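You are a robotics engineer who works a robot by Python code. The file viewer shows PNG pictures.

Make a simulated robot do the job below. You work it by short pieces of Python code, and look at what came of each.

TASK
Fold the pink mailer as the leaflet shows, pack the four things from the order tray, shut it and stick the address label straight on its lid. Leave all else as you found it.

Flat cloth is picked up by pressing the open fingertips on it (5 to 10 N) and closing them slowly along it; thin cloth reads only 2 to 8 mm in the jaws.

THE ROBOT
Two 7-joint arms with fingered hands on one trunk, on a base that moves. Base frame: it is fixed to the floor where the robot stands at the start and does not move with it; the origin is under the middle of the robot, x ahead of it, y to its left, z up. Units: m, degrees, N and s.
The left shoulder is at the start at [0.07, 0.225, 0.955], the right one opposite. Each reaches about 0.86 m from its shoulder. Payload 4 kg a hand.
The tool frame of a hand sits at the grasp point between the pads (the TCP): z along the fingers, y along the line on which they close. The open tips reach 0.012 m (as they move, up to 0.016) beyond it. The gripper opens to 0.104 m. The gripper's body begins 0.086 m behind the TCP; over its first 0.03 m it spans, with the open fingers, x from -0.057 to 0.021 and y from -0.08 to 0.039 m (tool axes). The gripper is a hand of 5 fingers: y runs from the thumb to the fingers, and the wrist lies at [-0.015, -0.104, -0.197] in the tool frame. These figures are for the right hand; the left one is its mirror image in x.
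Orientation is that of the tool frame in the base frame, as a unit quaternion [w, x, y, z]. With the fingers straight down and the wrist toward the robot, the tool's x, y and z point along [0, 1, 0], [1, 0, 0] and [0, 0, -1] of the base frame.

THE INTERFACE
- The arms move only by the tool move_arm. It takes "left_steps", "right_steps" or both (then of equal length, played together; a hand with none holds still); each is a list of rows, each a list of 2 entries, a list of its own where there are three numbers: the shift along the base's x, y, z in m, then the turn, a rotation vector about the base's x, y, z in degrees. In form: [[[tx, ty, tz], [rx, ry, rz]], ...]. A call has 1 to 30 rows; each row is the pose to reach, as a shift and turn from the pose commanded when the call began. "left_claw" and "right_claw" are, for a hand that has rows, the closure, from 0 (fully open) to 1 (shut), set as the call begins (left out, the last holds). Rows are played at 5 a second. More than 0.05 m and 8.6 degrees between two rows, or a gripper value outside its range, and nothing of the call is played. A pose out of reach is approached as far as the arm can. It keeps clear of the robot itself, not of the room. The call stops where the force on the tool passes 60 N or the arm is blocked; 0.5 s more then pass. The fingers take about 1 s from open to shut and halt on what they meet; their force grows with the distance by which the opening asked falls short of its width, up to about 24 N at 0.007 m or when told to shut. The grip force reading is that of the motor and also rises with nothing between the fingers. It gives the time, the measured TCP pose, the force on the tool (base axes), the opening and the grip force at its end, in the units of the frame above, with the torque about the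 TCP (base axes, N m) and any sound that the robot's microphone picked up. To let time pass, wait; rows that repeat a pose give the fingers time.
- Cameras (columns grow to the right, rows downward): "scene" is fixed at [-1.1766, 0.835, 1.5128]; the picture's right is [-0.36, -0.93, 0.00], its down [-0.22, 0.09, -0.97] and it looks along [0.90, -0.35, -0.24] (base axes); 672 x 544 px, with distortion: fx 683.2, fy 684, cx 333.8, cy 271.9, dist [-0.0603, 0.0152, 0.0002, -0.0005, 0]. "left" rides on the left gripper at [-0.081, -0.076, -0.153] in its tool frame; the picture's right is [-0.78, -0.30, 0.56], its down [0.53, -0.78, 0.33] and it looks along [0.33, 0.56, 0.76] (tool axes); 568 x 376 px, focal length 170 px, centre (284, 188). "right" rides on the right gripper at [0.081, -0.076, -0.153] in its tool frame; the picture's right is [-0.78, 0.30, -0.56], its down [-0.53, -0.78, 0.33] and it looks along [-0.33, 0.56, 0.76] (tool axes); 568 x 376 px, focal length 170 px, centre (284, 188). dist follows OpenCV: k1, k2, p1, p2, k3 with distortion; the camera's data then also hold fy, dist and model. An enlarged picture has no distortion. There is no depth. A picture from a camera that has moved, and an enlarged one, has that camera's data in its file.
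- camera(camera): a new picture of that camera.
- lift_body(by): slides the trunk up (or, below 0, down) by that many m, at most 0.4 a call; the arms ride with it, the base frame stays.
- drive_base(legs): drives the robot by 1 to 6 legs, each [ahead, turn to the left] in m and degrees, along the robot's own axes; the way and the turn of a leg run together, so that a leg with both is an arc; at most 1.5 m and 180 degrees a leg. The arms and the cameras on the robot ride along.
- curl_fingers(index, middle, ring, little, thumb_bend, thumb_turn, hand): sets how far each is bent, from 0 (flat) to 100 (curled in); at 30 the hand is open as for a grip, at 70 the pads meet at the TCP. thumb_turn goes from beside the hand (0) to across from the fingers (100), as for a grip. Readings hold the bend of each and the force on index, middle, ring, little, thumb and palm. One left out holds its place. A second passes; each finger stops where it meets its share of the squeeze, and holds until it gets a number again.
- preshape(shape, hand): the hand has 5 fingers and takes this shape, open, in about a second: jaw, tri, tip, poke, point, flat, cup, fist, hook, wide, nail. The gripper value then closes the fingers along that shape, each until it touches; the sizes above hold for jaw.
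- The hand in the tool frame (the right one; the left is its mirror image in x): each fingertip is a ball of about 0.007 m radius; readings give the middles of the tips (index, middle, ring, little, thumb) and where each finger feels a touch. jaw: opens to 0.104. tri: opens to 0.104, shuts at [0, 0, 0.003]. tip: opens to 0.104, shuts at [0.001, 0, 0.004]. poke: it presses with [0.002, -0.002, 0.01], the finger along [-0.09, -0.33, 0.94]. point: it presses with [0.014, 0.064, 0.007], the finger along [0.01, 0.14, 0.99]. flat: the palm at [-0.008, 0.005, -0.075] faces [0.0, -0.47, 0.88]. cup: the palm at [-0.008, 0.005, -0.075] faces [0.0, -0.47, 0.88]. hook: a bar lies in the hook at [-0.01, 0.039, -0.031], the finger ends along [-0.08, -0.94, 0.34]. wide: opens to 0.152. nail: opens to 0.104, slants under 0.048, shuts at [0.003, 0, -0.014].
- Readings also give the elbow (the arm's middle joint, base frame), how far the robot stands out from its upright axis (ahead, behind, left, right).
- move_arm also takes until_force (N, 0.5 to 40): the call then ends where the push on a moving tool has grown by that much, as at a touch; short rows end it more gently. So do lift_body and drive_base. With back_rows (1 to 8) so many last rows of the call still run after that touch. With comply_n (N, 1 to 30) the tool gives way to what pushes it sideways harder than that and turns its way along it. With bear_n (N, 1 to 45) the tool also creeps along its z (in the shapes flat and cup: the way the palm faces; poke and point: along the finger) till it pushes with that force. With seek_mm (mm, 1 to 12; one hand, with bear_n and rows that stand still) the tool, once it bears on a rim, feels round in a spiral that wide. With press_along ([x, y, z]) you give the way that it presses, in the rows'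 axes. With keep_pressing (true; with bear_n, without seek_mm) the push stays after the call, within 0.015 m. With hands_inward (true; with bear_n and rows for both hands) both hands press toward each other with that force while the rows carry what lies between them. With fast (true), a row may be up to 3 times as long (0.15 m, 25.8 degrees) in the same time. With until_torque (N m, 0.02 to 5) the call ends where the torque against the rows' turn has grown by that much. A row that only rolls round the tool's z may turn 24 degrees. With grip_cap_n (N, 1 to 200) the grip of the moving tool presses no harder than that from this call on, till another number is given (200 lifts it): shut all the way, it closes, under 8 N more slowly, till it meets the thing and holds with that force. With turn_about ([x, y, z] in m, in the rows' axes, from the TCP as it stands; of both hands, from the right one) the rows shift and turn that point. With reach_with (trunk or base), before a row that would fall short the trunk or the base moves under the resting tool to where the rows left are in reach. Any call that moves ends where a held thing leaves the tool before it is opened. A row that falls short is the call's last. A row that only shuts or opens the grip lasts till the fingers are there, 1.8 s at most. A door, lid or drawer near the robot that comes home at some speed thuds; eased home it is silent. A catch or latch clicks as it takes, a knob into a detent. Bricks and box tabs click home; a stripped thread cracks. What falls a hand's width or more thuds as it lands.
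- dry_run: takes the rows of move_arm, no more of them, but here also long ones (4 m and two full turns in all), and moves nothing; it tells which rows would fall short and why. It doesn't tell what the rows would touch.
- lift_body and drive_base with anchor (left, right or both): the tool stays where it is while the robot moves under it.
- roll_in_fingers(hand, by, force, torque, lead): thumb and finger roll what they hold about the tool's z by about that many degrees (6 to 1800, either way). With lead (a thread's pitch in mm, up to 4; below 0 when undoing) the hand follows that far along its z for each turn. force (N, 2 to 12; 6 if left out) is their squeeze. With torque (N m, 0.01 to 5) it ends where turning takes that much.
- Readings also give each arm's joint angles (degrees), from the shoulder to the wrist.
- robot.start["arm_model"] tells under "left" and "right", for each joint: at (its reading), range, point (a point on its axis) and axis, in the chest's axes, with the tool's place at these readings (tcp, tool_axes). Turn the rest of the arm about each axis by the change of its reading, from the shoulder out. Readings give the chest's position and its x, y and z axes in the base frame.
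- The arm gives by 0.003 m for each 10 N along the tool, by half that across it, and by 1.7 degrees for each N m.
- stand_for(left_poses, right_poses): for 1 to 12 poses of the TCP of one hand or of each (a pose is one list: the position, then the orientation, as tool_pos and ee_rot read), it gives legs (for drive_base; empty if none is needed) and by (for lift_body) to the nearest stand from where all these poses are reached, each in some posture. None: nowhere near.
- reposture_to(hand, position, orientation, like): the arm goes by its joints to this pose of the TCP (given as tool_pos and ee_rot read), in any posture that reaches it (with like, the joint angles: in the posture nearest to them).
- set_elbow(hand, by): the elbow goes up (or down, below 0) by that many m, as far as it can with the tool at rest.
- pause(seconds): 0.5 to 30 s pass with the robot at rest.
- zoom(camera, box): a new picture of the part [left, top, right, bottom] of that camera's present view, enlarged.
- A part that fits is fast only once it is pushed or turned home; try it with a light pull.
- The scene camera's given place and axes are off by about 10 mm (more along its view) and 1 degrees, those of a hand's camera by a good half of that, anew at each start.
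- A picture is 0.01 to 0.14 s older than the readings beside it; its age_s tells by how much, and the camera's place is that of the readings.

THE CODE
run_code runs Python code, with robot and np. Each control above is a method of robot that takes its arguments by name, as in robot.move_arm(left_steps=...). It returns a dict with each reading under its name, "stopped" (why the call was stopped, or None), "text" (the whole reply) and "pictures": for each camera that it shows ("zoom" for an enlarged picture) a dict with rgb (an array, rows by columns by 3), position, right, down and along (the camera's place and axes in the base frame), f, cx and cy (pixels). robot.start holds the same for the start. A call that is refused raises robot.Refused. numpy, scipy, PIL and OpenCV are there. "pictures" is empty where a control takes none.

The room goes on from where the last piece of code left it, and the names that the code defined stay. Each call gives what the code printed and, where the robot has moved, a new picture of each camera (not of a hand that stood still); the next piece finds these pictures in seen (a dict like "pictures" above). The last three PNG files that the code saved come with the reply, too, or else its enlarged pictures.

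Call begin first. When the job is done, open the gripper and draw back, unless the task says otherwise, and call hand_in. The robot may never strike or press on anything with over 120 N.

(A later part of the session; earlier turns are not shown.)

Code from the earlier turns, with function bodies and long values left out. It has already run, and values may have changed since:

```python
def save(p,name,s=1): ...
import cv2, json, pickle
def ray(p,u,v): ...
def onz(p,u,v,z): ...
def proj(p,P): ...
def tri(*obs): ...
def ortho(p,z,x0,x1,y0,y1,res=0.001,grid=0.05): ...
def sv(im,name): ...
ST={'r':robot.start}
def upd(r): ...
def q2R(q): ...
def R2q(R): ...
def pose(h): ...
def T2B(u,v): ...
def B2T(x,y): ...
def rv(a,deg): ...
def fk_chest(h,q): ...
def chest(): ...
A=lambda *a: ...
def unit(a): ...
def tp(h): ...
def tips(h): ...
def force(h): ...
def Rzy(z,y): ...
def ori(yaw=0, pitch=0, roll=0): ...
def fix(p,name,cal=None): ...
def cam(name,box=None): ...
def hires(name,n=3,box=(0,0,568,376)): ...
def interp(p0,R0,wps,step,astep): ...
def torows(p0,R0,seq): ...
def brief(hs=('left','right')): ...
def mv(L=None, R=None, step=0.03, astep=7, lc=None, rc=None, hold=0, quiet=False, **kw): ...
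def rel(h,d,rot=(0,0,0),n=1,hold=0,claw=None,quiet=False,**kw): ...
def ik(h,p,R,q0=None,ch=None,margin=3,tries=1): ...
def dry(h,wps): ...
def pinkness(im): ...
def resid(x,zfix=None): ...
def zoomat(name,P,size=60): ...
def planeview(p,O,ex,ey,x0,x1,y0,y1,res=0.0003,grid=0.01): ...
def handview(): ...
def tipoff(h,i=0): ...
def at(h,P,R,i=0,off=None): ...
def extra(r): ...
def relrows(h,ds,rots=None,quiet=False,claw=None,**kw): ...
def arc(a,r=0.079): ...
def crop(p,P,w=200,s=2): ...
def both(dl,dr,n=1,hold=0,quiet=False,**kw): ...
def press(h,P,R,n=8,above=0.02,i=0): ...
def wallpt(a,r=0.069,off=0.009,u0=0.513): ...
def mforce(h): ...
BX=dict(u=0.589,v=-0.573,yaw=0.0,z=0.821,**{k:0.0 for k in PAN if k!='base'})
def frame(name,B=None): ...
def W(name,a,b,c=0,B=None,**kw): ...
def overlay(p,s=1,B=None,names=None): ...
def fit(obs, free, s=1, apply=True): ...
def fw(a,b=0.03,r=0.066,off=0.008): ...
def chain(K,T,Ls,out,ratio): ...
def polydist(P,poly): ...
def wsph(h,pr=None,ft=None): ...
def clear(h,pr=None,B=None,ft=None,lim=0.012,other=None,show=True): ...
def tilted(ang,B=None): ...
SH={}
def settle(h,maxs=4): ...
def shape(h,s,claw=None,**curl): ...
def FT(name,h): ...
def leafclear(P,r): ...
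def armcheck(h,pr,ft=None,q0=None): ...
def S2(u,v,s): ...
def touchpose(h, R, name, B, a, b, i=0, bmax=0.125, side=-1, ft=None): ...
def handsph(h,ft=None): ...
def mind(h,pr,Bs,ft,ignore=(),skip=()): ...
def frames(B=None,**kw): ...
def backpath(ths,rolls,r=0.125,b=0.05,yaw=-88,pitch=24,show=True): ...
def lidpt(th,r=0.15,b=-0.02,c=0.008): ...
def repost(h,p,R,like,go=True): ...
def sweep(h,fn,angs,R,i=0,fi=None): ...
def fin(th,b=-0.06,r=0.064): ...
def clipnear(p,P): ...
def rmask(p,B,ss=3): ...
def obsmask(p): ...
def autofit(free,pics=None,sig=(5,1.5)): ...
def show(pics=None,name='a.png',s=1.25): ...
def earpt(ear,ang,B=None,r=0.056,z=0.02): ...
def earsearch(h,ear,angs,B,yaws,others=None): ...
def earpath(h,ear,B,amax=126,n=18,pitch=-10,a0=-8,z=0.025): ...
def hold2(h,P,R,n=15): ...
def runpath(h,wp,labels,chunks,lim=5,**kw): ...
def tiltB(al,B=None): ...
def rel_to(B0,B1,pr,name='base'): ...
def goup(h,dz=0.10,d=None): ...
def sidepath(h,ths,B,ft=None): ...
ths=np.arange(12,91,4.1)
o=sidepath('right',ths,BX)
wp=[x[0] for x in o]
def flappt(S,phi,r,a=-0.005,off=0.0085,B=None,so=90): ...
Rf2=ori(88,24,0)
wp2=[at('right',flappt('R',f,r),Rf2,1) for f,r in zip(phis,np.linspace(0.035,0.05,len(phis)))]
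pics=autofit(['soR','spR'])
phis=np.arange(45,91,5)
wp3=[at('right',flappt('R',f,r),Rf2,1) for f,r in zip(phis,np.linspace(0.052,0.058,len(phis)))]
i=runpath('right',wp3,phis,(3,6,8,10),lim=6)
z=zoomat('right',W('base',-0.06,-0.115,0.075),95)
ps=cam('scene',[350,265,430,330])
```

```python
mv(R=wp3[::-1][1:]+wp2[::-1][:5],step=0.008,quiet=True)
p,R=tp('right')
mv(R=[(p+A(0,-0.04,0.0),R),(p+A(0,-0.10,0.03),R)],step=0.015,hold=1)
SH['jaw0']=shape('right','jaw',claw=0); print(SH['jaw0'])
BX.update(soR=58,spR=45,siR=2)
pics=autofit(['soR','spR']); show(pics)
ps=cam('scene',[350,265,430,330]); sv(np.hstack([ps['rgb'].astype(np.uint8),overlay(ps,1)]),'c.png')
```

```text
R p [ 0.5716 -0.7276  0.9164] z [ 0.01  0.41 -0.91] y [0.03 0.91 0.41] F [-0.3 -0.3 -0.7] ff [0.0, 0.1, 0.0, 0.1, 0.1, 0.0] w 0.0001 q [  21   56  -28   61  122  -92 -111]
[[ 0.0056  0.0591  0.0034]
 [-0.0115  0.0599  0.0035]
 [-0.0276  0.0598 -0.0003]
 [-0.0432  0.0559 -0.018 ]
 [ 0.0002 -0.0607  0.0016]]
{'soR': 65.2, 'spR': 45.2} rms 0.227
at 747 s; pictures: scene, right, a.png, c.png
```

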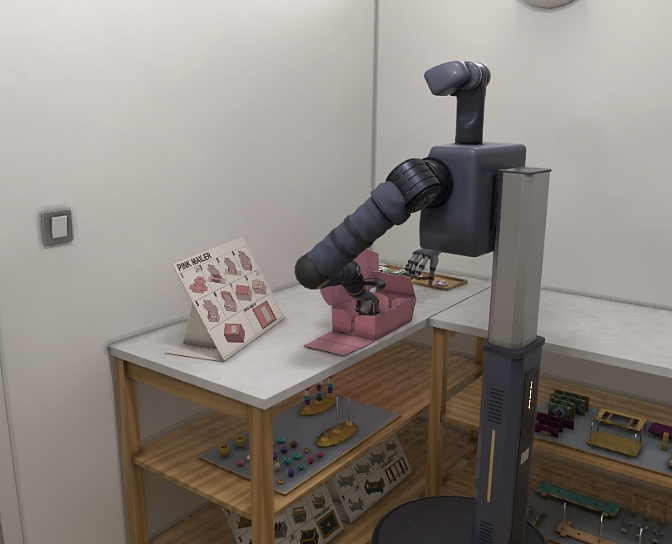

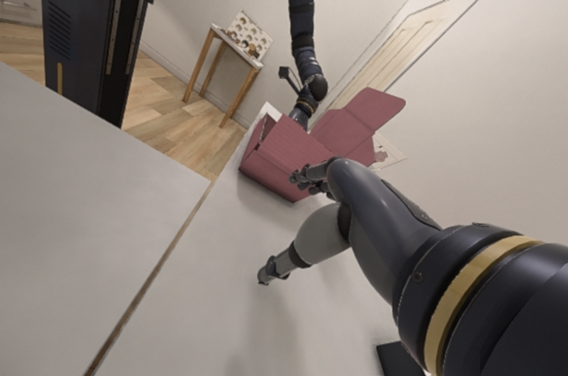

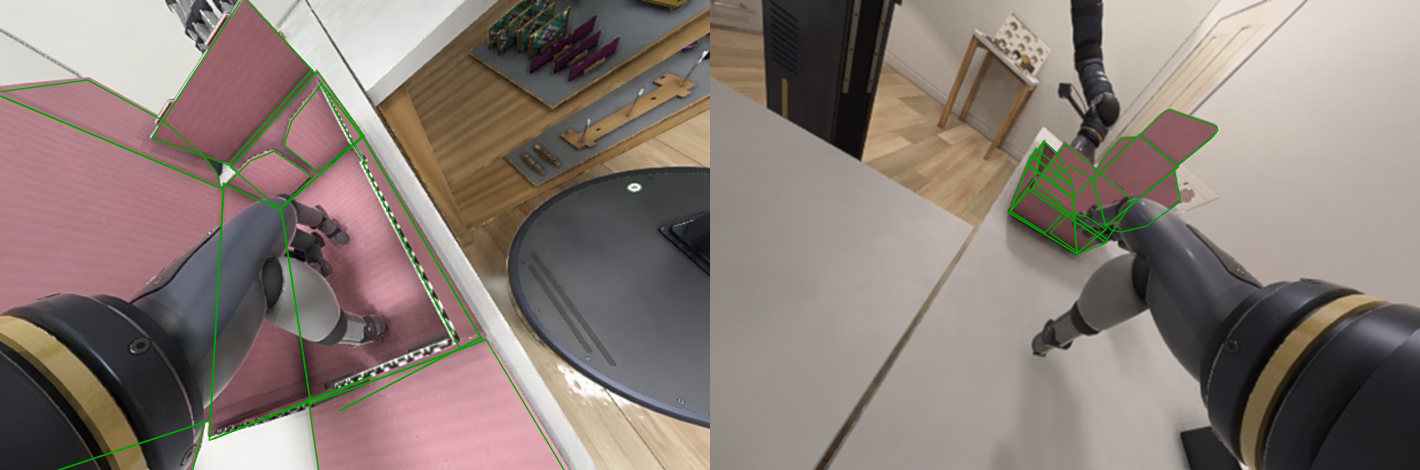

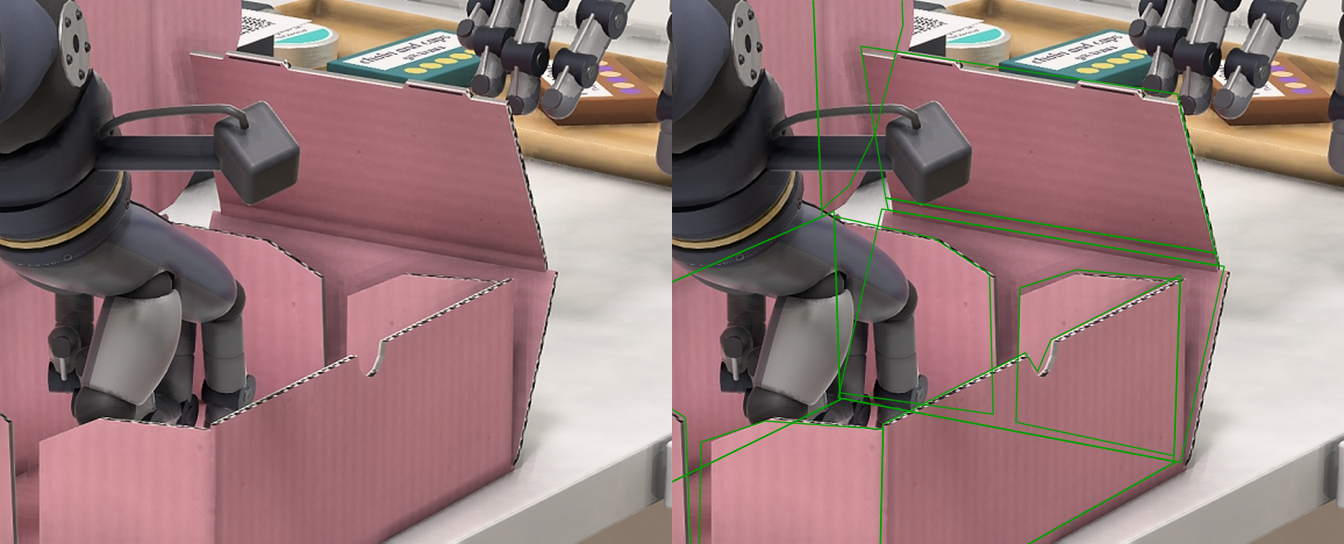

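```python
def jawft(h,c):
    shut=np.array([[0.006,0.007,0.004],[-0.011,0.007,0.004],[-0.027,0.008,0],[-0.042,0.01,-0.012],[0,-0.008,0.003]])
    return (SH['jaw0']*(1-c)+shut*c)*A(1 if h=='right' else -1,1,1)
def fold(S,so,phi):
    sp=min(90,phi*0.9) ; return {'so'+S:so,'sp'+S:sp,'si'+S:phi-sp}
def rollpath(h,B,a0=-0.014):
    S='R' if h=='right' else 'L'; s=1 if S=='L' else -1; out=[]
    Rb,tb=frame('base',B); yw=-s*90+B['yaw']
    for so,phi,pt in ((60,42,36),(66,48,36),(74,52,36),(82,56,36),(89,60,36),(89,70,36),(89,80,36)):
        kw=fold(S,so,phi); F=W('si'+S,a0,s*(0.203+0.052),-0.008,B,**kw); R=ori(yw,pt,0); ft=jawft(h,0.28)
        out.append(((F-R@(ft[0]*A(0,1,1)),R),0.28,kw))
    for phi in np.arange(90,181,7.5):
        kw=fold(S,89.5,phi); r=np.interp(phi,[90,135,180],[0.054,0.055,0.052]); zt=np.interp(phi,[90,120,150,180],[0.035,0.038,0.033,0.028])
        F=W('si'+S,a0,s*(0.203+r),-0.008,B,**kw); T=W('so'+S,a0,s*(0.1175+zt),-0.0085,B,**kw)
        w=np.linalg.norm(F-T); c=(0.12-w)/0.105; pt=np.degrees(np.arcsin((F-T)[2]/w)); R=ori(yw,pt,0); ft=jawft(h,c)
        out.append(((T-R@ft[4],R),c,kw))
    return out
RP=rollpath('right',BX); q0=None
for pr,c,kw in RP[::2]+[RP[-1]]:
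    print('c %.2f'%c,{k:round(v) for k,v in kw.items()}); clear('right',pr,dict(BX,**kw),ft=jawft('right',c),other=wsph('left'),lim=0.008); q0=armcheck('right',pr,jawft('right',c),q0=q0)
```

```text
c 0.28 {'soR': 60, 'spR': 38, 'siR': 4}
r siR/index_tip:0 siR/middle_tip:0 siR/ring_tip:2 siR/middle:5 siR/ring:8 other/middle_tip/middle:149
r ik 0.0000 [  19   49  -28   68  127  -91 -107] elbow [ 0.31 -0.79  1.12] wrist [ 0.6  -0.82  1.02] leaf 0.382 0.543 forearm z 0.153
c 0.28 {'soR': 74, 'spR': 47, 'siR': 5}
r siR/middle_tip:0 siR/index_tip:0 siR/ring_tip:3 other/middle_tip/middle:109
r ik 0.0000 [  17   48  -29   75  126  -85 -103] elbow [ 0.3  -0.78  1.11] wrist [ 0.6  -0.78  1.02] leaf 0.358 0.510 forearm z 0.154
c 0.28 {'soR': 89, 'spR': 54, 'siR': 6}
r siR/middle_tip:0 siR/index_tip:0 siR/ring_tip:4 other/middle_tip/middle:69
r ik 0.0000 [  16   45  -31   78  123  -80 -102] elbow [ 0.3  -0.77  1.1 ] wrist [ 0.6  -0.74  1.01] leaf 0.331 0.476 forearm z 0.143
c 0.28 {'soR': 89, 'spR': 72, 'siR': 8}
r siR/middle_tip:0 siR/index_tip:0 siR/ring_tip:4 other/index_tip/index:55
r ik 0.0000 [  16   43  -32   76  122  -79 -103] elbow [ 0.31 -0.76  1.09] wrist [ 0.6  -0.73  1.  ] leaf 0.319 0.462 forearm z 0.125
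c 0.36 {'soR': 90, 'spR': 88, 'siR': 10}
r siR/middle_tip:-1 siR/index_tip:-1 feR/thumb_tip:0 soR/thumb_tip:0 siR/ring_tip:2 soR/thumb:8 other/index_tip/index:42
r ik 0.0000 [  16   42  -33   77  119  -77 -103] elbow [ 0.31 -0.76  1.09] wrist [ 0.6  -0.72  0.99] leaf 0.309 0.449 forearm z 0.119
c 0.44 {'soR': 90, 'spR': 90, 'siR': 22}
r siR/middle_tip:-1 siR/index_tip:-1 feR/thumb_tip:0 soR/thumb_tip:0 siR/ring_tip:2 other/index_tip/index:39
r ik 0.0000 [ 18  45 -37  84 111 -71 -95] elbow [ 0.31 -0.77  1.1 ] wrist [ 0.6  -0.69  1.01] leaf 0.304 0.442 forearm z 0.144
c 0.53 {'soR': 90, 'spR': 90, 'siR': 38}
r siR/middle_tip:-1 siR/index_tip:-1 feR/thumb_tip:0 soR/thumb_tip:0 siR/ring_tip:2 feR/thumb:6 soR/thumb:6 other/middle/index:38
r ik 0.0001 [ 20  47 -41  89 102 -67 -87] elbow [ 0.31 -0.77  1.11] wrist [ 0.6  -0.67  1.03] leaf 0.302 0.434 forearm z 0.163
c 0.62 {'soR': 90, 'spR': 90, 'siR': 52}
r siR/index_tip:-1 feR/thumb_tip:0 soR/thumb_tip:0 siR/middle_tip:0 siR/ring_tip:2 feR/thumb:5 soR/thumb:5 spR/thumb:6 other/middle/index:41
r ik 0.0000 [ 22  47 -44  92  95 -65 -80] elbow [ 0.32 -0.78  1.11] wrist [ 0.6  -0.66  1.04] leaf 0.300 0.426 forearm z 0.173
c 0.74 {'soR': 90, 'spR': 90, 'siR': 68}
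r feR/thumb_tip:0 soR/thumb_tip:0 siR/index_tip:0 siR/middle_tip:0 soR/thumb:2 spR/thumb:2 siR/ring_tip:2 feR/thumb:3 siR/little_tip:7 siR/thumb:8 other/middle/index:46
r ik 0.0000 [ 23  48 -47  94  89 -65 -75] elbow [ 0.32 -0.78  1.12] wrist [ 0.6  -0.64  1.05] leaf 0.302 0.420 forearm z 0.179
c 0.86 {'soR': 90, 'spR': 90, 'siR': 82}
r feR/thumb_tip:0 soR/thumb:0 soR/thumb_tip:0 spR/thumb:0 siR/index_tip:0 siR/middle_tip:0 feR/thumb:1 siR/ring_tip:1 siR/little_tip:5 siR/thumb:6 other/middle/index:54
r ik 0.0000 [ 24  48 -48  94  85 -65 -73] elbow [ 0.33 -0.78  1.12] wrist [ 0.6  -0.64  1.05] leaf 0.306 0.418 forearm z 0.182
c 0.93 {'soR': 90, 'spR': 90, 'siR': 90}
r feR/thumb_tip:0 soR/thumb_tip:0 siR/index_tip:0 siR/middle_tip:0 siR/ring_tip:1 feR/thumb:2 soR/thumb:2 spR/thumb:2 beR/ring_tip:3 siR/little_tip:3 beR/middle_tip:5 beR/little_tip:5 feR/middle_tip:6 feR/index_tip:6 soR/index_tip:6 soR/middle_tip:6 siR/thumb_tip:6 soR/ring_tip:7 siR/thumb:8 other/middle/index:60
r ik 0.0001 [ 24  48 -48  94  86 -65 -74] elbow [ 0.33 -0.78  1.12] wrist [ 0.6  -0.64  1.05] leaf 0.309 0.420 forearm z 0.180
at 747 s; pictures: none, as the robot has not moved
```

```python
def rollpath(h,B,a0=-0.014):
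    S='R' if h=='right' else 'L'; s=1 if S=='L' else -1; out=[]
    Rb,tb=frame('base',B); yw=-s*90+B['yaw']
    for so,phi,pt in ((60,42,36),(66,48,36),(74,52,36),(82,56,36),(89,60,36),(89,70,36),(89,80,36)):
        kw=fold(S,so,phi); F=W('si'+S,a0,s*(0.203+0.052),-0.008,B,**kw); R=ori(yw,pt,0); ft=jawft(h,0.28)
        out.append(((F-R@(ft[0]*A(0,1,1)),R),0.28,kw))
    for phi in np.arange(90,181,7.5):
        kw=fold(S,89.5,phi); r=np.interp(phi,[90,135,180],[0.054,0.054,0.050]); zt=np.interp(phi,[90,120,150,180],[0.035,0.036,0.030,0.028])
        F=W('si'+S,a0,s*(0.203+r),-0.008,B,**kw); T=W('so'+S,a0,s*(0.1175+zt),-0.0085,B,**kw)
        w=np.linalg.norm(F-T); c=(0.12-w)/0.105; pt=np.degrees(np.arcsin((F-T)[2]/w)); R=ori(yw,pt,0); ft=jawft(h,c)
        out.append(((T-R@ft[4],R),c,kw))
    return out
def rollrun(h,RP,lim=9):
    o='left' if h=='right' else 'right'
    for pr,c,kw in RP:
        r=mv(**{h[0].upper():[pr],h[0]+'c':float(c)},step=0.004,astep=3,hold=2,quiet=True,grip_cap_n=12)
        ff=r[h+'_finger forces']; print([round(v) for v in kw.values()],'c %.2f'%c,'w',r[h+'_width'],np.round(mforce(h),1),ff,'other',np.round(force(o),1))
        if max(ff)>lim or r['stopped']: print('halt'); break
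    return kw
RP=rollpath('right',BX)
pr=RP[0][0]
mv(R=[(pr[0]+A(0,-0.03,0.005),pr[1]),pr],step=0.012,rc=0.28,hold=2)
mv(R=[x[0] for x in RP[1:7]],step=0.008,hold=2)
kw=rollrun('right',RP[7:14]); BX.update(kw)
z=zoomat('left',W('base',0,-0.095,0.05),170)
sv(np.hstack([cv2.resize(z['rgb'].astype(np.uint8),None,fx=1.5,fy=1.5,interpolation=cv2.INTER_CUBIC),overlay(z,1.5,None,['soR','spR','siR'])]),'a.png')
ps=cam('scene',[350,265,430,330]); sv(np.hstack([ps['rgb'].astype(np.uint8),overlay(ps,1)]),'c.png')
```

```text
R p [ 0.5843 -0.6198  0.9248] z [-0.02  0.58 -0.81] y [-0.03  0.81  0.58] F [-0.  -0.2  0.3] ff [0.0, 0.0, 0.0, 0.0, 0.0, 0.1] w 0.0765 q [  20   49  -29   68  126  -90 -107]
R p [ 0.5772 -0.5291  0.8971] z [-0.03  0.59 -0.8 ] y [-0.03  0.8   0.59] F [ 1.1 -0.6  1.9] ff [0.2, 0.9, 0.0, 0.0, 0.0, 0.0] w 0.0769 q [  16   43  -32   76  123  -80 -104]
[90, 81, 9] c 0.32 w 0.0712 [ 0.1 -1.7  1.7] [1.2, 0.7, 0.2, 0.1, 3.9, 0.1] other [ 0.4 -0.6 15.2]
[90, 88, 10] c 0.36 w 0.0657 [-0.2 -4.   0.3] [0.3, 0.9, 0.4, 0.0, 2.9, 0.0] other [-0.3 -1.6 14. ]
[90, 90, 15] c 0.40 w 0.0628 [ 0.6 -3.6  1.4] [0.3, 1.1, 0.1, 0.0, 3.4, 0.0] other [ 1.2 -1.6 14.7]
[90, 90, 22] c 0.44 w 0.0603 [ 1.7 -3.   1.2] [1.1, 0.7, 0.2, 0.1, 4.1, 0.1] other [-0.2 -1.2 14.9]
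[90, 90, 30] c 0.48 w 0.0541 [-0.4 -2.9  2.6] [0.9, 0.7, 0.1, 0.0, 4.9, 0.0] other [ 0.3 -2.  14.7]
[90, 90, 38] c 0.52 w 0.0485 [ 0.4 -2.6  2. ] [0.9, 0.7, 0.0, 0.0, 4.4, 0.1] other [-0.5 -0.  13.6]
[90, 90, 45] c 0.57 w 0.0428 [ 0.7 -4.3  1.6] [0.3, 0.8, 0.1, 0.1, 3.6, 0.0] other [-0.7 -1.6 14.5]
at 762 s; pictures: scene, right, a.png, c.png
```

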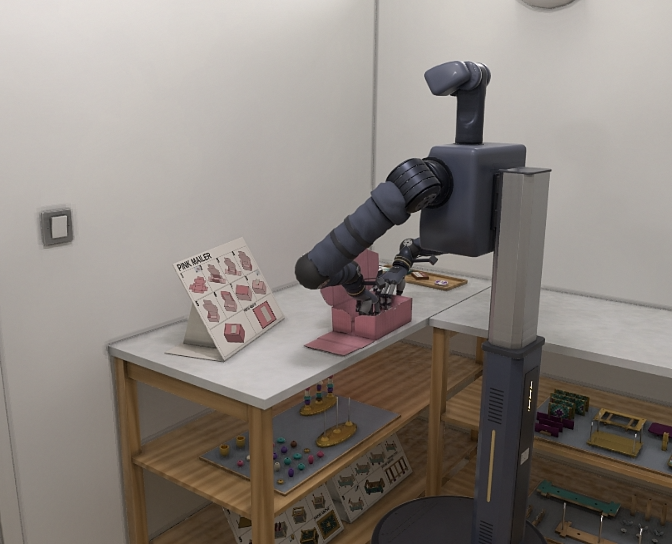

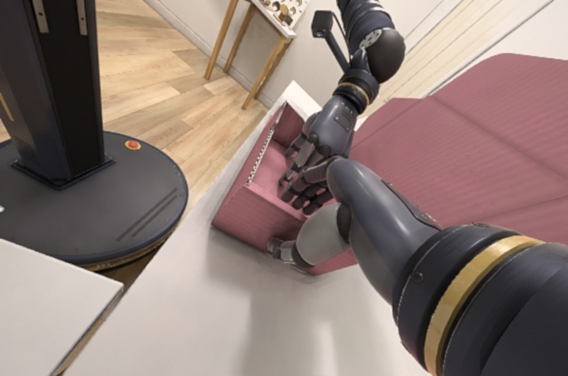

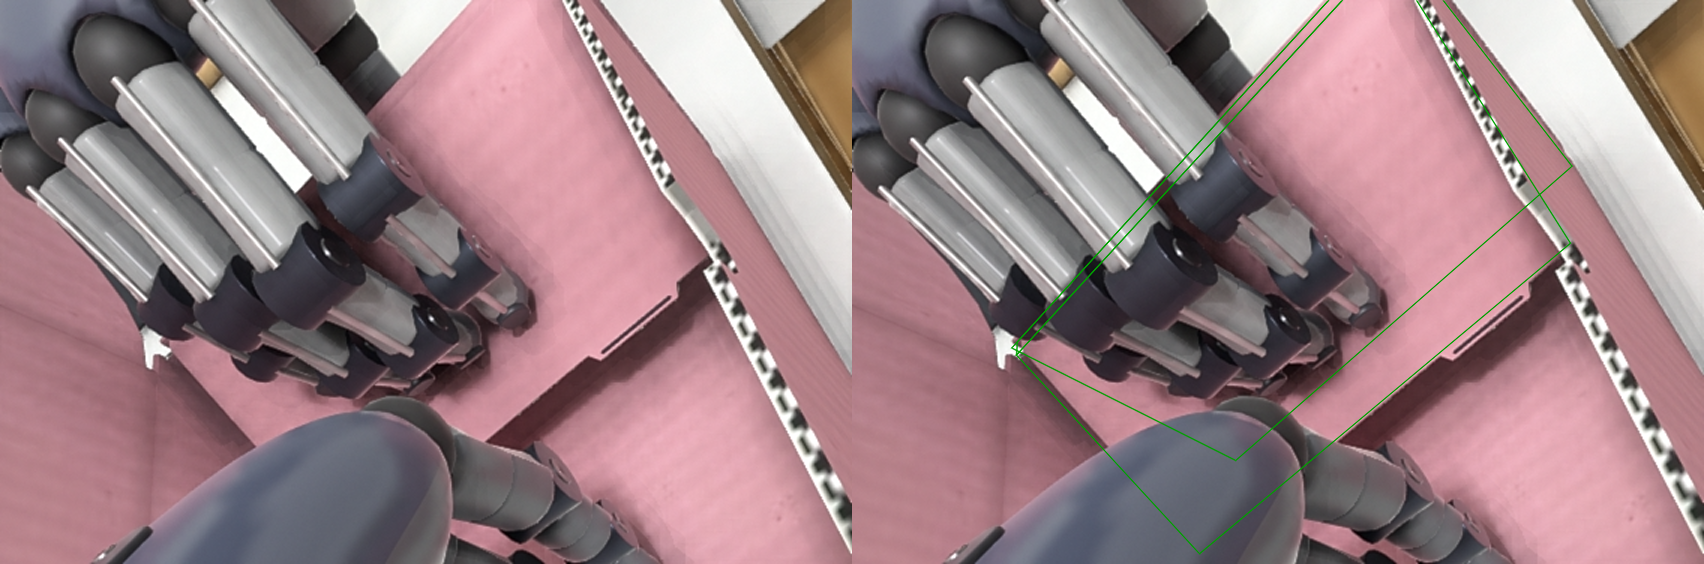

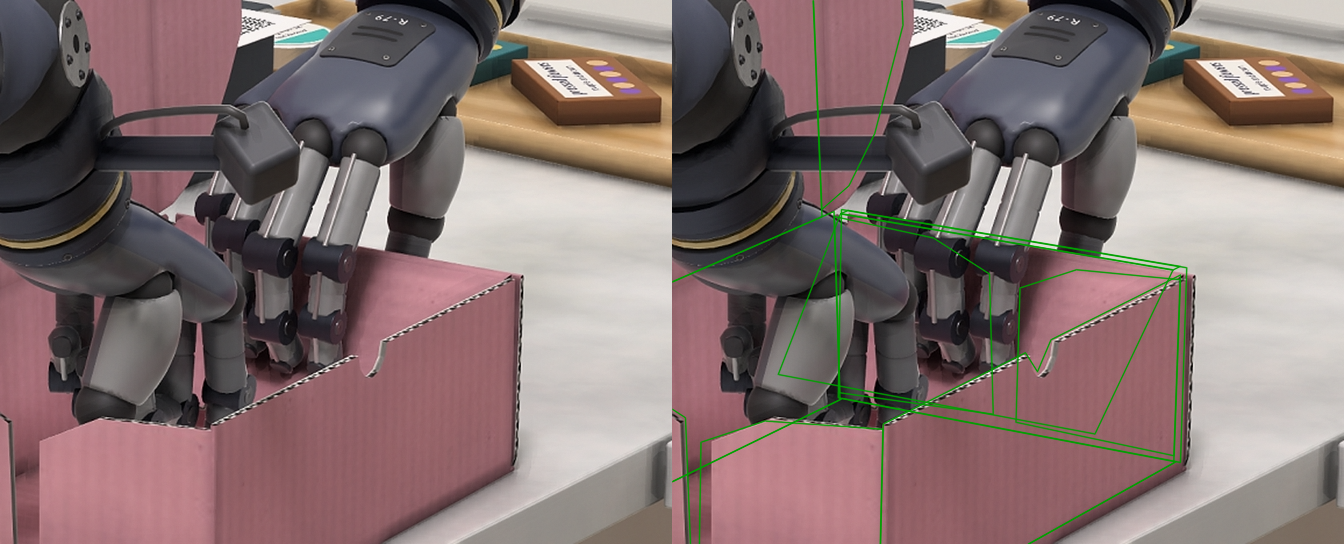

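```python
eb=rv([0,0,1],BX['yaw'])@A(0,1,0)
RP2=[((pr[0]-0.0007*eb,pr[1]),c,kw) for pr,c,kw in RP[14:]]
kw=rollrun('right',RP2); BX.update(kw)
z=zoomat('left',W('base',0,-0.105,0.035),150)
sv(np.hstack([cv2.resize(z['rgb'].astype(np.uint8),None,fx=1.5,fy=1.5,interpolation=cv2.INTER_CUBIC),overlay(z,1.5,None,['soR','spR','siR'])]),'a.png')
ps=cam('scene',[350,265,430,330]); sv(np.hstack([ps['rgb'].astype(np.uint8),overlay(ps,1)]),'c.png')
```

```text
[90, 90, 52] c 0.63 w 0.0383 [ 0.2 -5.3  3.4] [0.4, 0.8, 0.0, 0.1, 3.1, 0.0] other [ 0.6 -0.9 14.5]
[90, 90, 60] c 0.68 w 0.0324 [-0.1 -4.9  3.6] [1.0, 0.6, 0.0, 0.0, 3.5, 0.0] other [ 0.  -1.4 14.8]
[90, 90, 68] c 0.74 w 0.0269 [ 1.5 -3.4  0.7] [0.9, 0.6, 0.0, 0.0, 3.3, 0.1] other [-0.9 -1.1 13.9]
[90, 90, 75] c 0.80 w 0.0249 [-0.1 -0.5  0.3] [4.3, 3.4, 0.0, 0.0, 7.6, 0.0] other [ 0.3 -1.6 13.9]
[90, 90, 82] c 0.87 w 0.0237 [-0.8  2.4  2.6] [6.1, 5.3, 0.1, 0.0, 7.8, 0.0] other [ 0.4 -0.6 14.1]
[90, 90, 90] c 0.93 w 0.0223 [-3.4  8.1  4.5] [8.2, 7.0, 0.8, 0.9, 6.4, 0.1] other [ 0.8 -1.5 15.2]
at 770 s; pictures: scene, right, a.png, c.png
```

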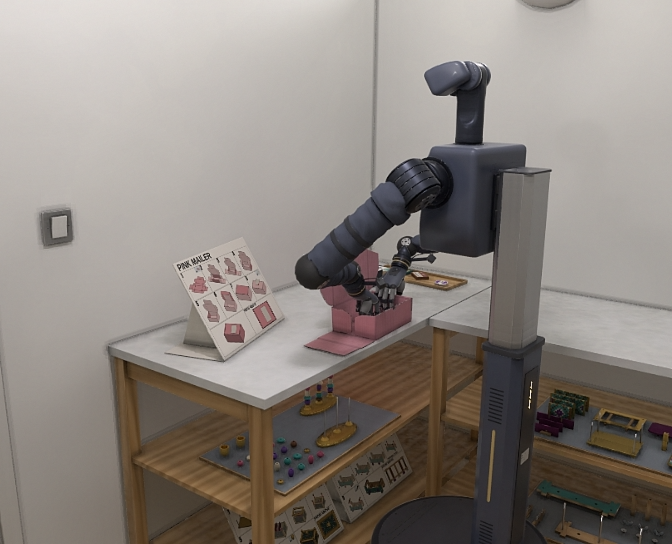

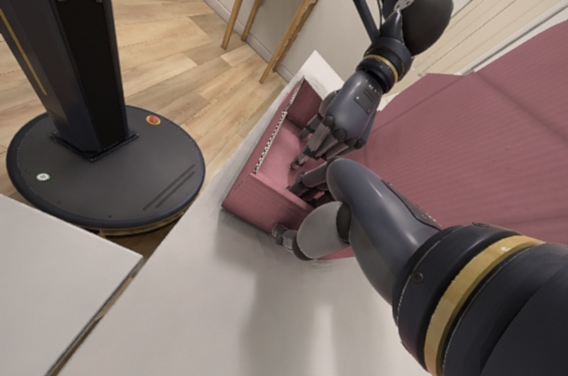

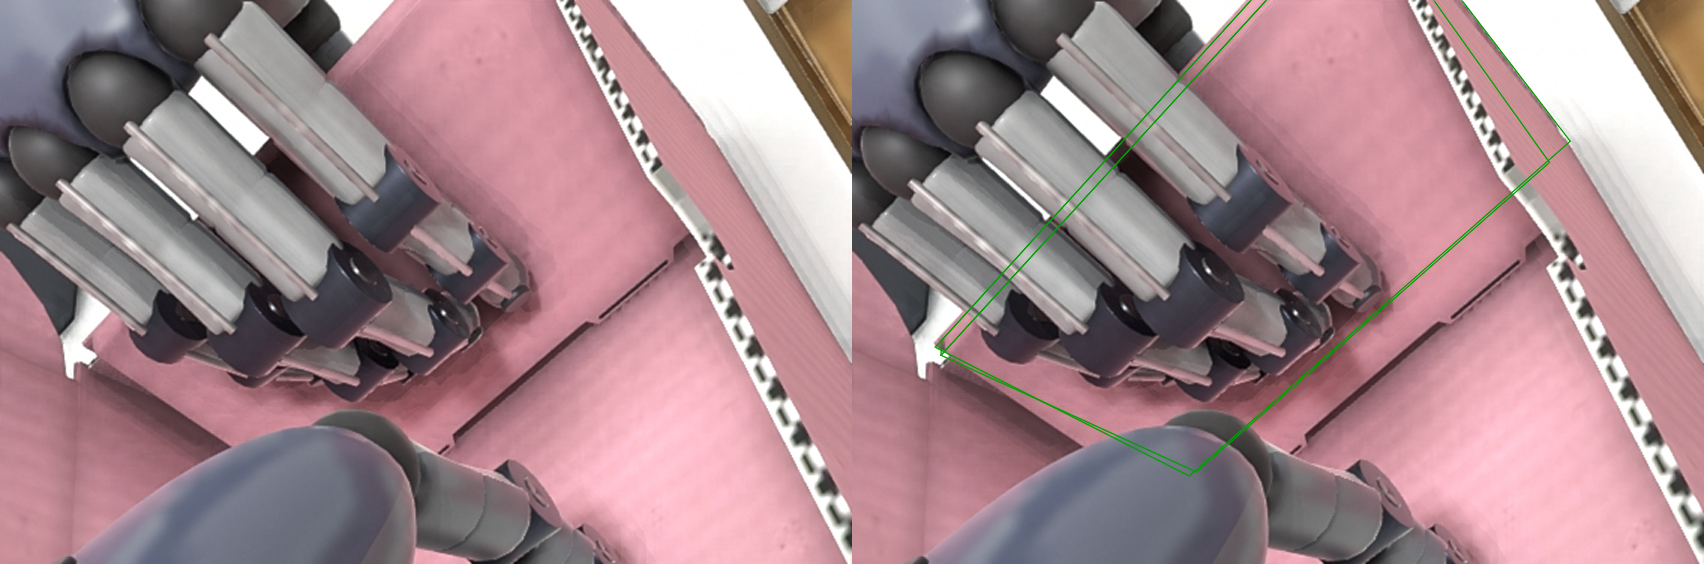

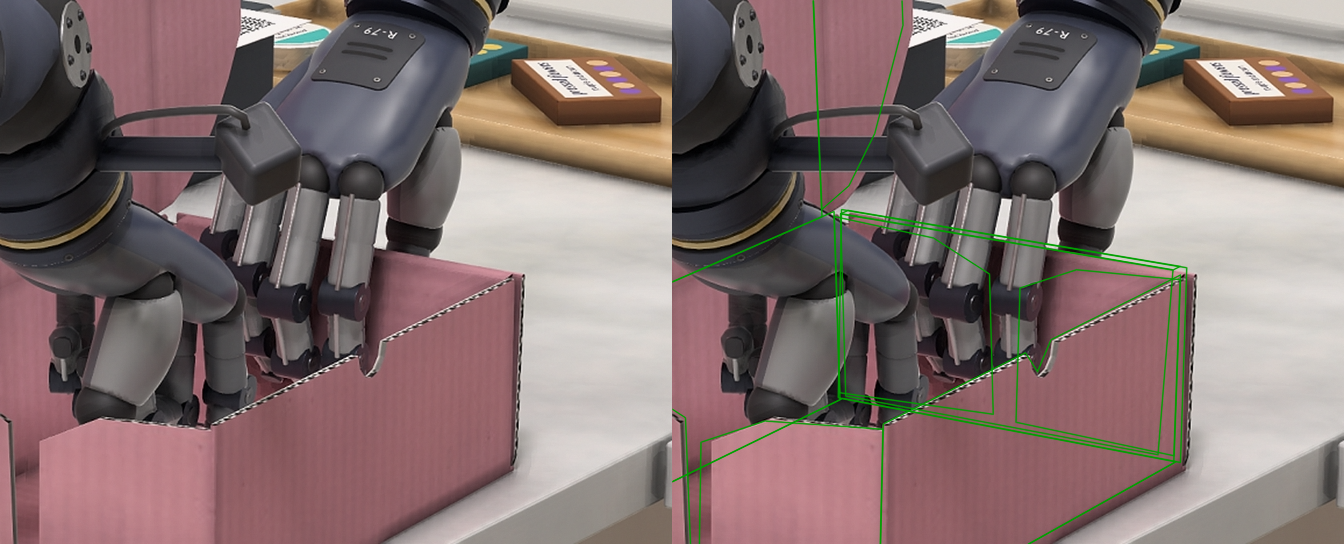

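```python
print(ST['r']['text'])
Bq=dict(BX,siR=70)
z=zoomat('right',W('base',-0.072,-0.115,0.075),50)
sv(np.hstack([cv2.resize(z['rgb'].astype(np.uint8),None,fx=1.5,fy=1.5,interpolation=cv2.INTER_CUBIC),overlay(z,1.5,Bq,['soR','spR','siR'])]),'a.png')
z=zoomat('left',W('base',-0.035,-0.09,0.003),50)
sv(np.hstack([cv2.resize(z['rgb'].astype(np.uint8),None,fx=1.5,fy=1.5,interpolation=cv2.INTER_CUBIC),overlay(z,1.5,Bq,['soR','spR','siR'])]),'b.png')
z=zoomat('left',W('base',0.07,-0.115,0.075),50)
sv(np.hstack([cv2.resize(z['rgb'].astype(np.uint8),None,fx=1.5,fy=1.5,interpolation=cv2.INTER_CUBIC),overlay(z,1.5,Bq,['soR','spR','siR'])]),'c.png')
```

```text
time: 769.7
left_tool_pos: [0.6913, -0.0083, 0.8346]
left_ee_rot: [-0.002, 0.95, 0.313, -0.001]
left_contact_force: [1.5, -0.8, 15.2]
left_mean force: [1.63, -1.69, 14.45]
left_still pressing with: 15
left_ft_torque: [0.34, 0.33, 0.01]
left_width: 0.0724
left_gripper_force: 0.2
left_shape: tip
left_bend: [42.0, 94.0, 96.0, 97.0, 40.0, 100.0]
left_finger forces: [2.6, 0.1, 0.0, 0.0, 13.0, 0.0]
left_fingertips: [[0.0002, 0.043, 0.0042], [0.0093, -0.0045, -0.0488], [0.0247, -0.0064, -0.0559], [0.0369, -0.0079, -0.0623], [0.001, -0.0435, 0.0043]]
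left_touch: [[-0.0033, 0.0473, 0.0105], -, -, -, [-0.0034, -0.0492, 0.0104]]
left_joint angles: [43.9, 22.6, -84.4, 91.8, 57.0, -43.5, -16.5]
left_elbow: [0.4092, 0.2755, 1.1002]
right_tool_pos: [0.7796, -0.1359, 0.854]
right_ee_rot: [-0.015, -0.305, 0.952, 0.039]
right_contact_force: [-7.3, 4.8, 3.8]
right_mean force: [-7.28, 4.89, 4.52]
right_ft_torque: [0.13, 0.09, 0.14]
right_width: 0.0223
right_gripper_force: 12.1
right_shape: jaw
right_bend: [61.0, 61.0, 61.0, 65.0, 62.0, 100.0]
right_finger forces: [8.2, 7.0, 0.8, 0.9, 6.4, 0.1]
right_fingertips: [[0.0069, 0.019, 0.004], [-0.0101, 0.0186, 0.0042], [-0.0271, 0.0203, 0.0003], [-0.0427, 0.0154, -0.0128], [0.0018, -0.0151, 0.0019]]
right_touch: [[0.0076, 0.0141, 0.0052], [-0.0101, 0.0153, 0.005], [-0.0272, 0.014, 0.0003], [-0.0431, 0.0108, -0.0109], [0.001, -0.0101, 0.0014]]
right_joint angles: [22.5, 47.8, -45.0, 90.7, 92.7, -65.7, -80.1]
right_elbow: [0.6974, -0.4743, 1.1183]
right joints allow a turn about the tool's z of: [190.0, -140.0]
trunk travel left (down, up): [-0.821, 0.119]
robot x, y, heading: [0.3193, -0.1553, 29.2]
stands out: [0.487, 0.27, 0.4, 0.539]
chest position: [0.3197, -0.1584, 1.3256]
chest axes: [[0.8719, 0.4896, 0.0019], [-0.4896, 0.872, -0.0011], [-0.0022, 0.0, 1.0]]
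at 770 s; pictures: a.png, b.png, c.png
```

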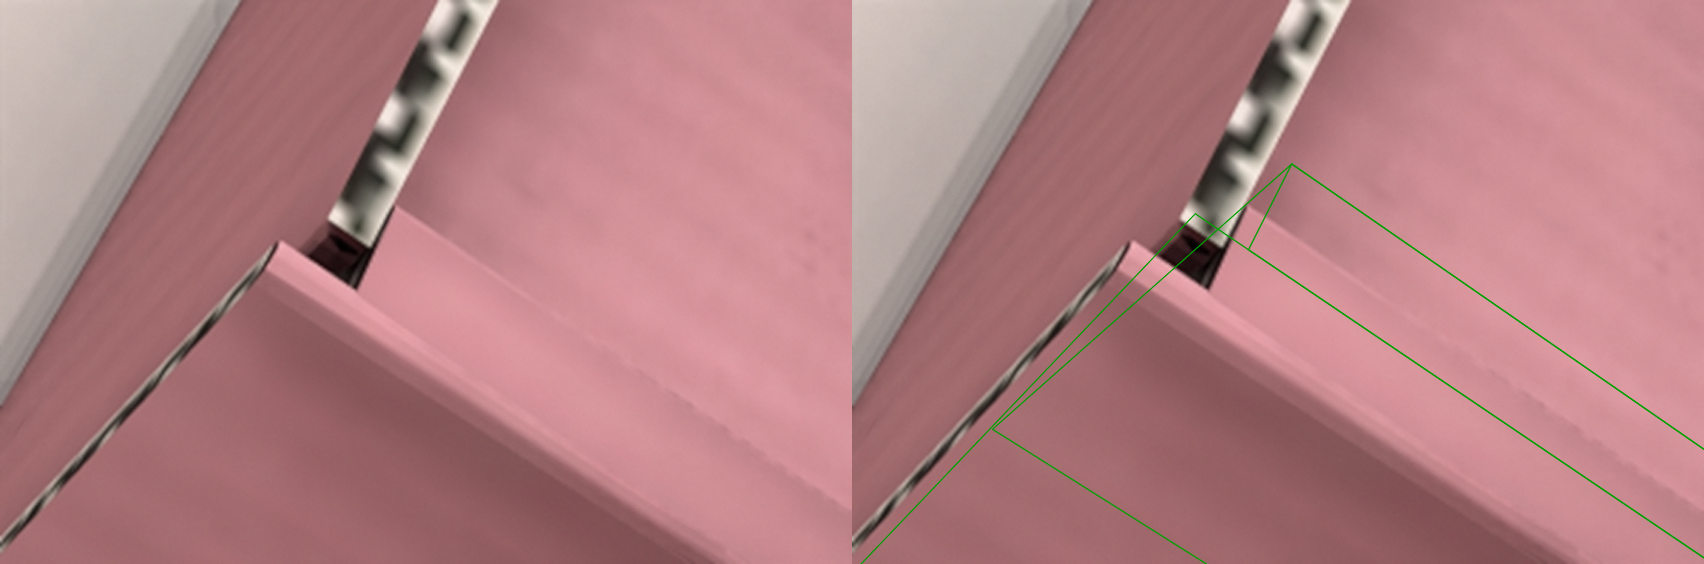

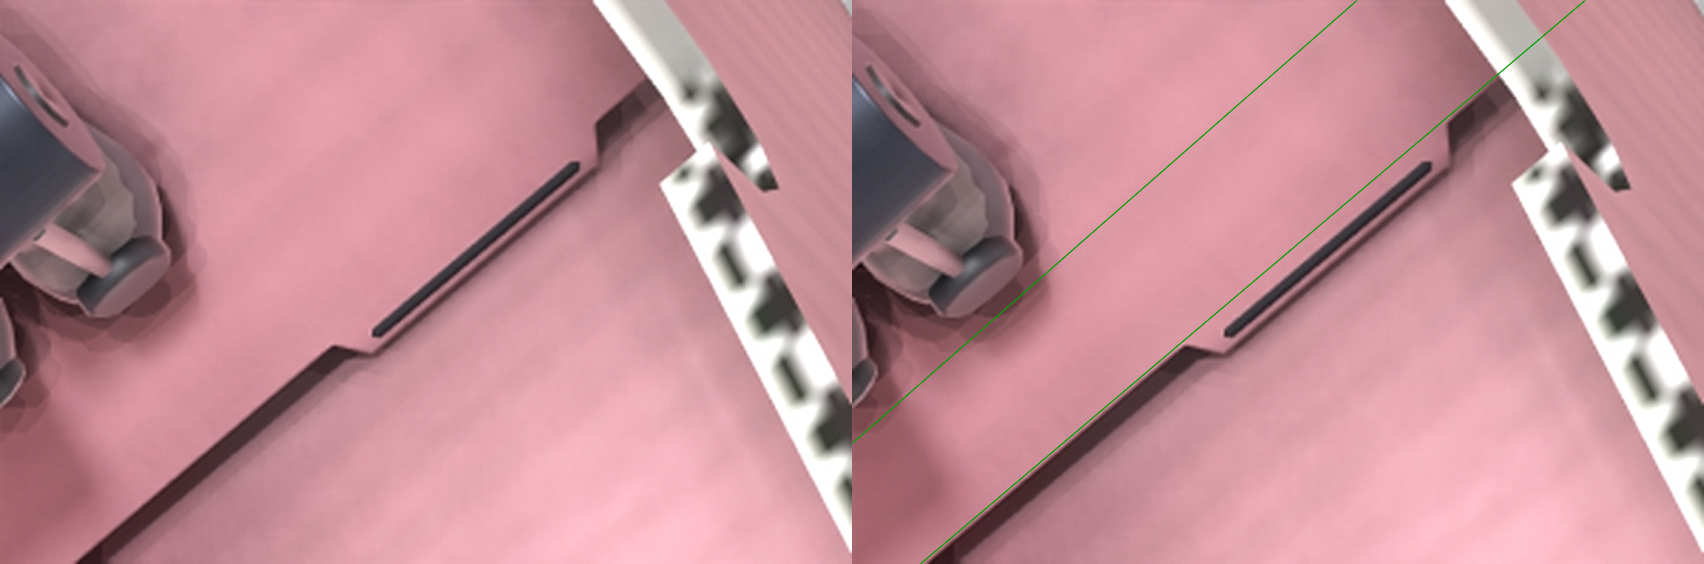

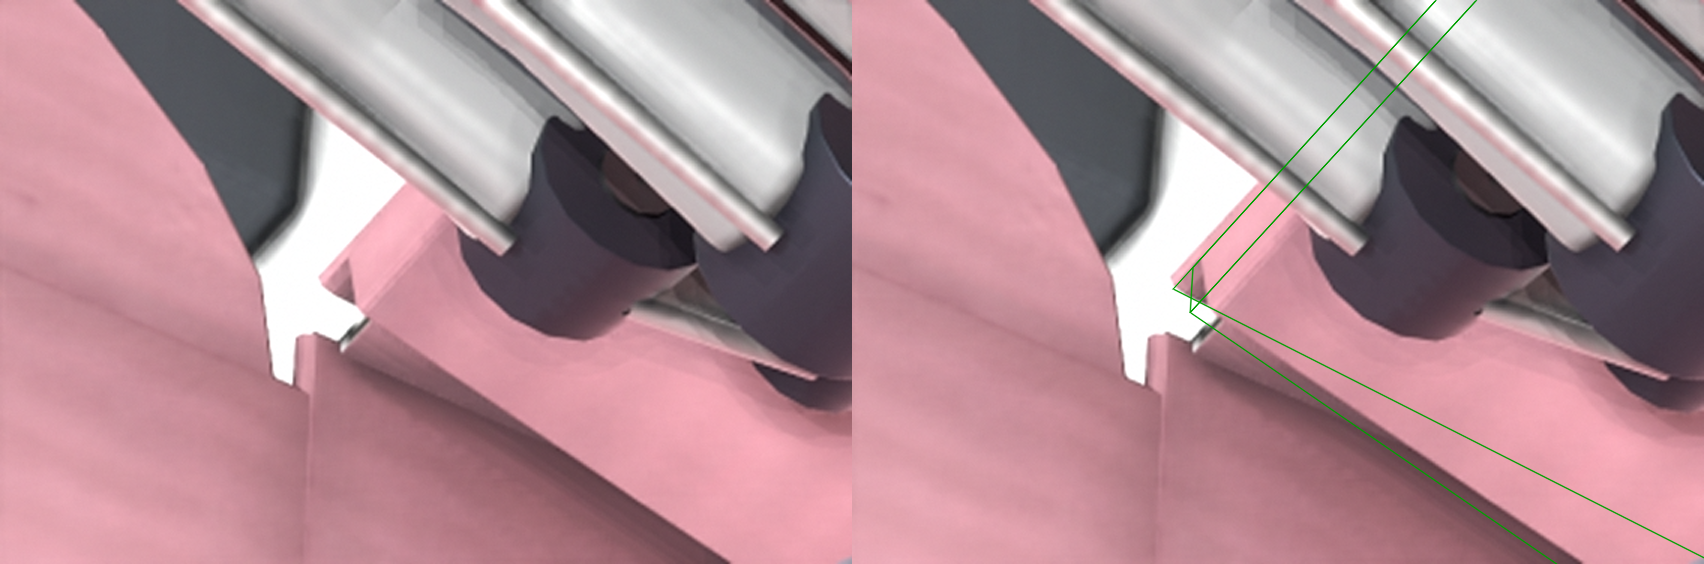

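```python
Rb,tb=frame('base')
def loc(P): return (np.array(P)-tb)@Rb
def onplane(p,u,v,O,n,s=1.5):
    o,d=ray(p,(u+0.5)/s-0.5,(v+0.5)/s-0.5); return o+d*((O-o)@n)/(d@n)
p,R=tp('right')
for t in ST['r']['right_touch']:
    if not isinstance(t,str) and t is not None: print('touch',np.round(loc(p+R@np.array(t)),4))
print('tips',np.round(loc(tips('right')),4))
zb=zoomat('left',W('base',-0.035,-0.09,0.003),50)
for uv in ((372,352),(597,165)): print('tab on base',np.round(loc(onplane(zb,*uv,W('base',0,0,0.0008),A(0,0,1))),4))
za=zoomat('right',W('base',-0.072,-0.115,0.075),50)
for uv in ((278,241),(357,288),(396,205),(372,246),(330,220)):
    print(uv,[np.round(loc(onplane(za,*uv,W('base',a,0,0),Rb[:,0])),4).tolist() for a in (-0.0745,-0.078)])
print('cam',np.round(loc(za['position']),3),np.round(loc(zb['position']),3))
```

```text
touch [-0.0217 -0.0978  0.029 ]
touch [-0.004  -0.0966  0.0292]
touch [ 0.0131 -0.0982  0.0337]
touch [ 0.0291 -0.1023  0.0446]
touch [-0.015  -0.1222  0.0308]
tips [[-0.021  -0.093   0.0306]
 [-0.004  -0.0934  0.0303]
 [ 0.013  -0.0919  0.0343]
 [ 0.0287 -0.0979  0.0468]
 [-0.0158 -0.1272  0.0299]]
tab on base [-0.0268 -0.0903  0.0008]
tab on base [-0.0529 -0.0901  0.0008]
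(278, 241) [[-0.0745, -0.0936, 0.0449], [-0.078, -0.1114, 0.0668]]
(357, 288) [[-0.0745, -0.1161, 0.0729], [-0.078, -0.1303, 0.0904]]
(396, 205) [[-0.0745, -0.1096, 0.0722], [-0.078, -0.1249, 0.0898]]
(372, 246) [[-0.0745, -0.1121, 0.0715], [-0.078, -0.127, 0.0892]]
(330, 220) [[-0.0745, -0.1004, 0.0574], [-0.078, -0.1171, 0.0773]]
cam [-0.097 -0.207  0.184] [-0.094  0.115  0.166]
at 770 s; pictures: 840_zoom.png, 842_zoom.png
```

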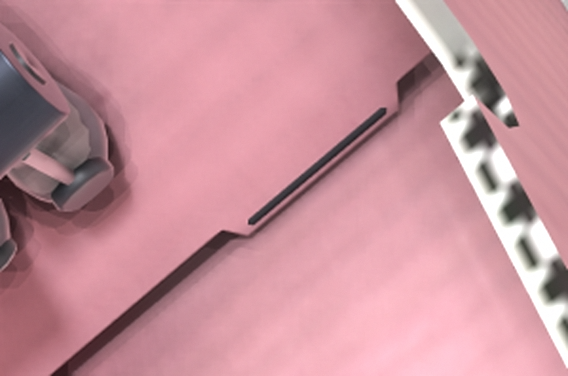

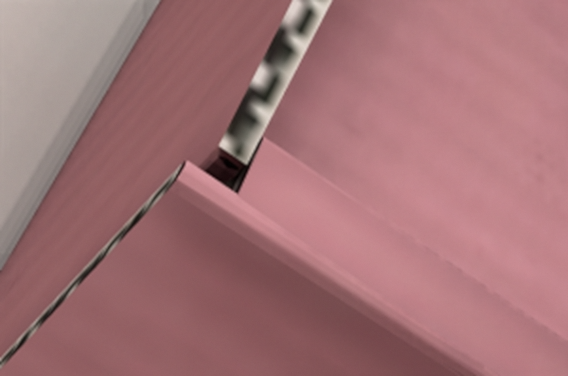

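```python
def st(h='right'):
    r=ST['r']; print('w',r[h+'_width'],'F',np.round(force(h),1),r[h+'_finger forces'],'tips',np.round(loc(tips(h))[[0,4]],4).tolist(), r.get('sound'))
ea=Rb[:,0]; eb=Rb[:,1]
for k in range(3):
    p,R=tp('right'); T=tips('right')[4]; Q=rv(ea,2.0)
    r=mv(R=[(T+Q@(p-T)+0.0005*eb+A(0,0,0.0004),Q@R)],step=0.002,astep=1,hold=3,quiet=True,rc=1.0,grip_cap_n=14); st()
```

```text
w 0.0228 F [-2.3  8.8  2.4] [8.2, 6.3, 1.6, 0.7, 8.4, 0.1] tips [[-0.0198, -0.0934, 0.031], [-0.0139, -0.1268, 0.0299]] None
w 0.0226 F [-1.4  7.2  0.1] [7.2, 5.7, 1.6, 1.5, 8.2, 0.0] tips [[-0.0203, -0.0942, 0.0304], [-0.0144, -0.1275, 0.0281]] None
w 0.0225 F [-1.4  7.1  0.9] [6.4, 6.0, 1.7, 1.7, 8.9, 0.0] tips [[-0.0205, -0.0954, 0.0307], [-0.0145, -0.1277, 0.0276]] None
at 773 s; pictures: scene, right
```

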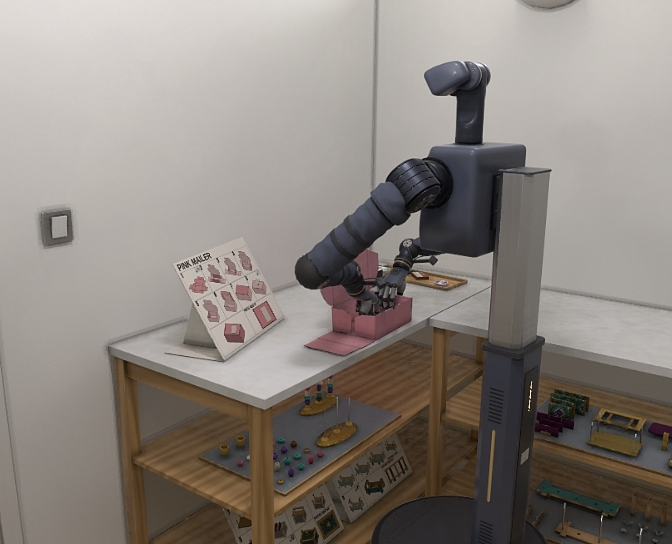

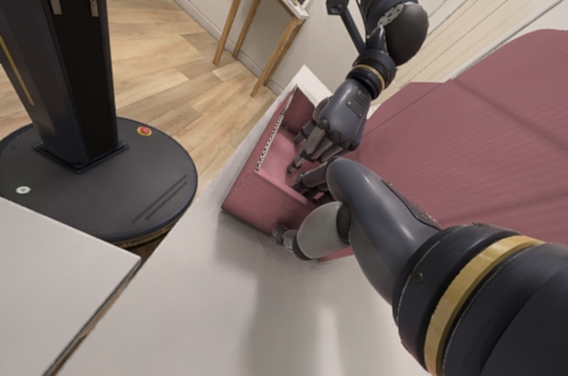

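```python
def unload(h,k=0.0003,n=3,axes=(1,1,1),tgt=(0,0,0)):
    for i in range(n):
        upd(robot.pause(seconds=0.5)); F=mforce(h)-np.array(tgt)
        if np.linalg.norm(F*axes)<1.2: break
        rel(h,np.clip(k*F*axes,-0.003,0.003),n=1,hold=2,quiet=True)
    st(h)
unload('right',axes=(1,1,0))
z=zoomat('left',W('base',-0.035,-0.09,0.003),50); ims=[z['rgb'].astype(np.uint8)]
for cap in (18,22):
    rel('right',[0,0,0],hold=4,claw=1.0,grip_cap_n=cap,quiet=True); st()
    if ST['r']['right_width']<0.012: break
    unload('right',axes=(1,1,0))
z=zoomat('left',W('base',-0.035,-0.09,0.003),50); ims.append(z['rgb'].astype(np.uint8)); sv(np.hstack(ims),'a.png')
```

```text
w 0.0215 F [-0.9  1.5  1.1] [5.6, 4.7, 0.8, 0.6, 10.1, 0.0] tips [[-0.0197, -0.0937, 0.0329], [-0.0134, -0.1276, 0.0282]] None
w 0.0193 F [-1.1  1.   0.8] [6.8, 5.5, 0.5, 1.3, 14.1, 0.0] tips [[-0.0205, -0.0958, 0.033], [-0.0133, -0.1271, 0.0287]] None
w 0.0196 F [-1.6 -0.4  2.1] [6.3, 5.3, 0.3, 1.3, 13.9, 0.0] tips [[-0.0205, -0.096, 0.0329], [-0.0133, -0.1273, 0.0286]] None
w 0.017 F [-2.1 -1.5  1.9] [8.4, 6.4, 0.3, 0.9, 18.1, 0.0] tips [[-0.0199, -0.0987, 0.0329], [-0.0139, -0.1264, 0.0283]] None
w 0.0154 F [-0.6 -1.1  1.5] [7.5, 4.5, 1.6, 2.1, 16.8, 0.0] tips [[-0.0201, -0.1017, 0.0311], [-0.0135, -0.1284, 0.0285]] None
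at 784 s; pictures: scene, right, a.png
```

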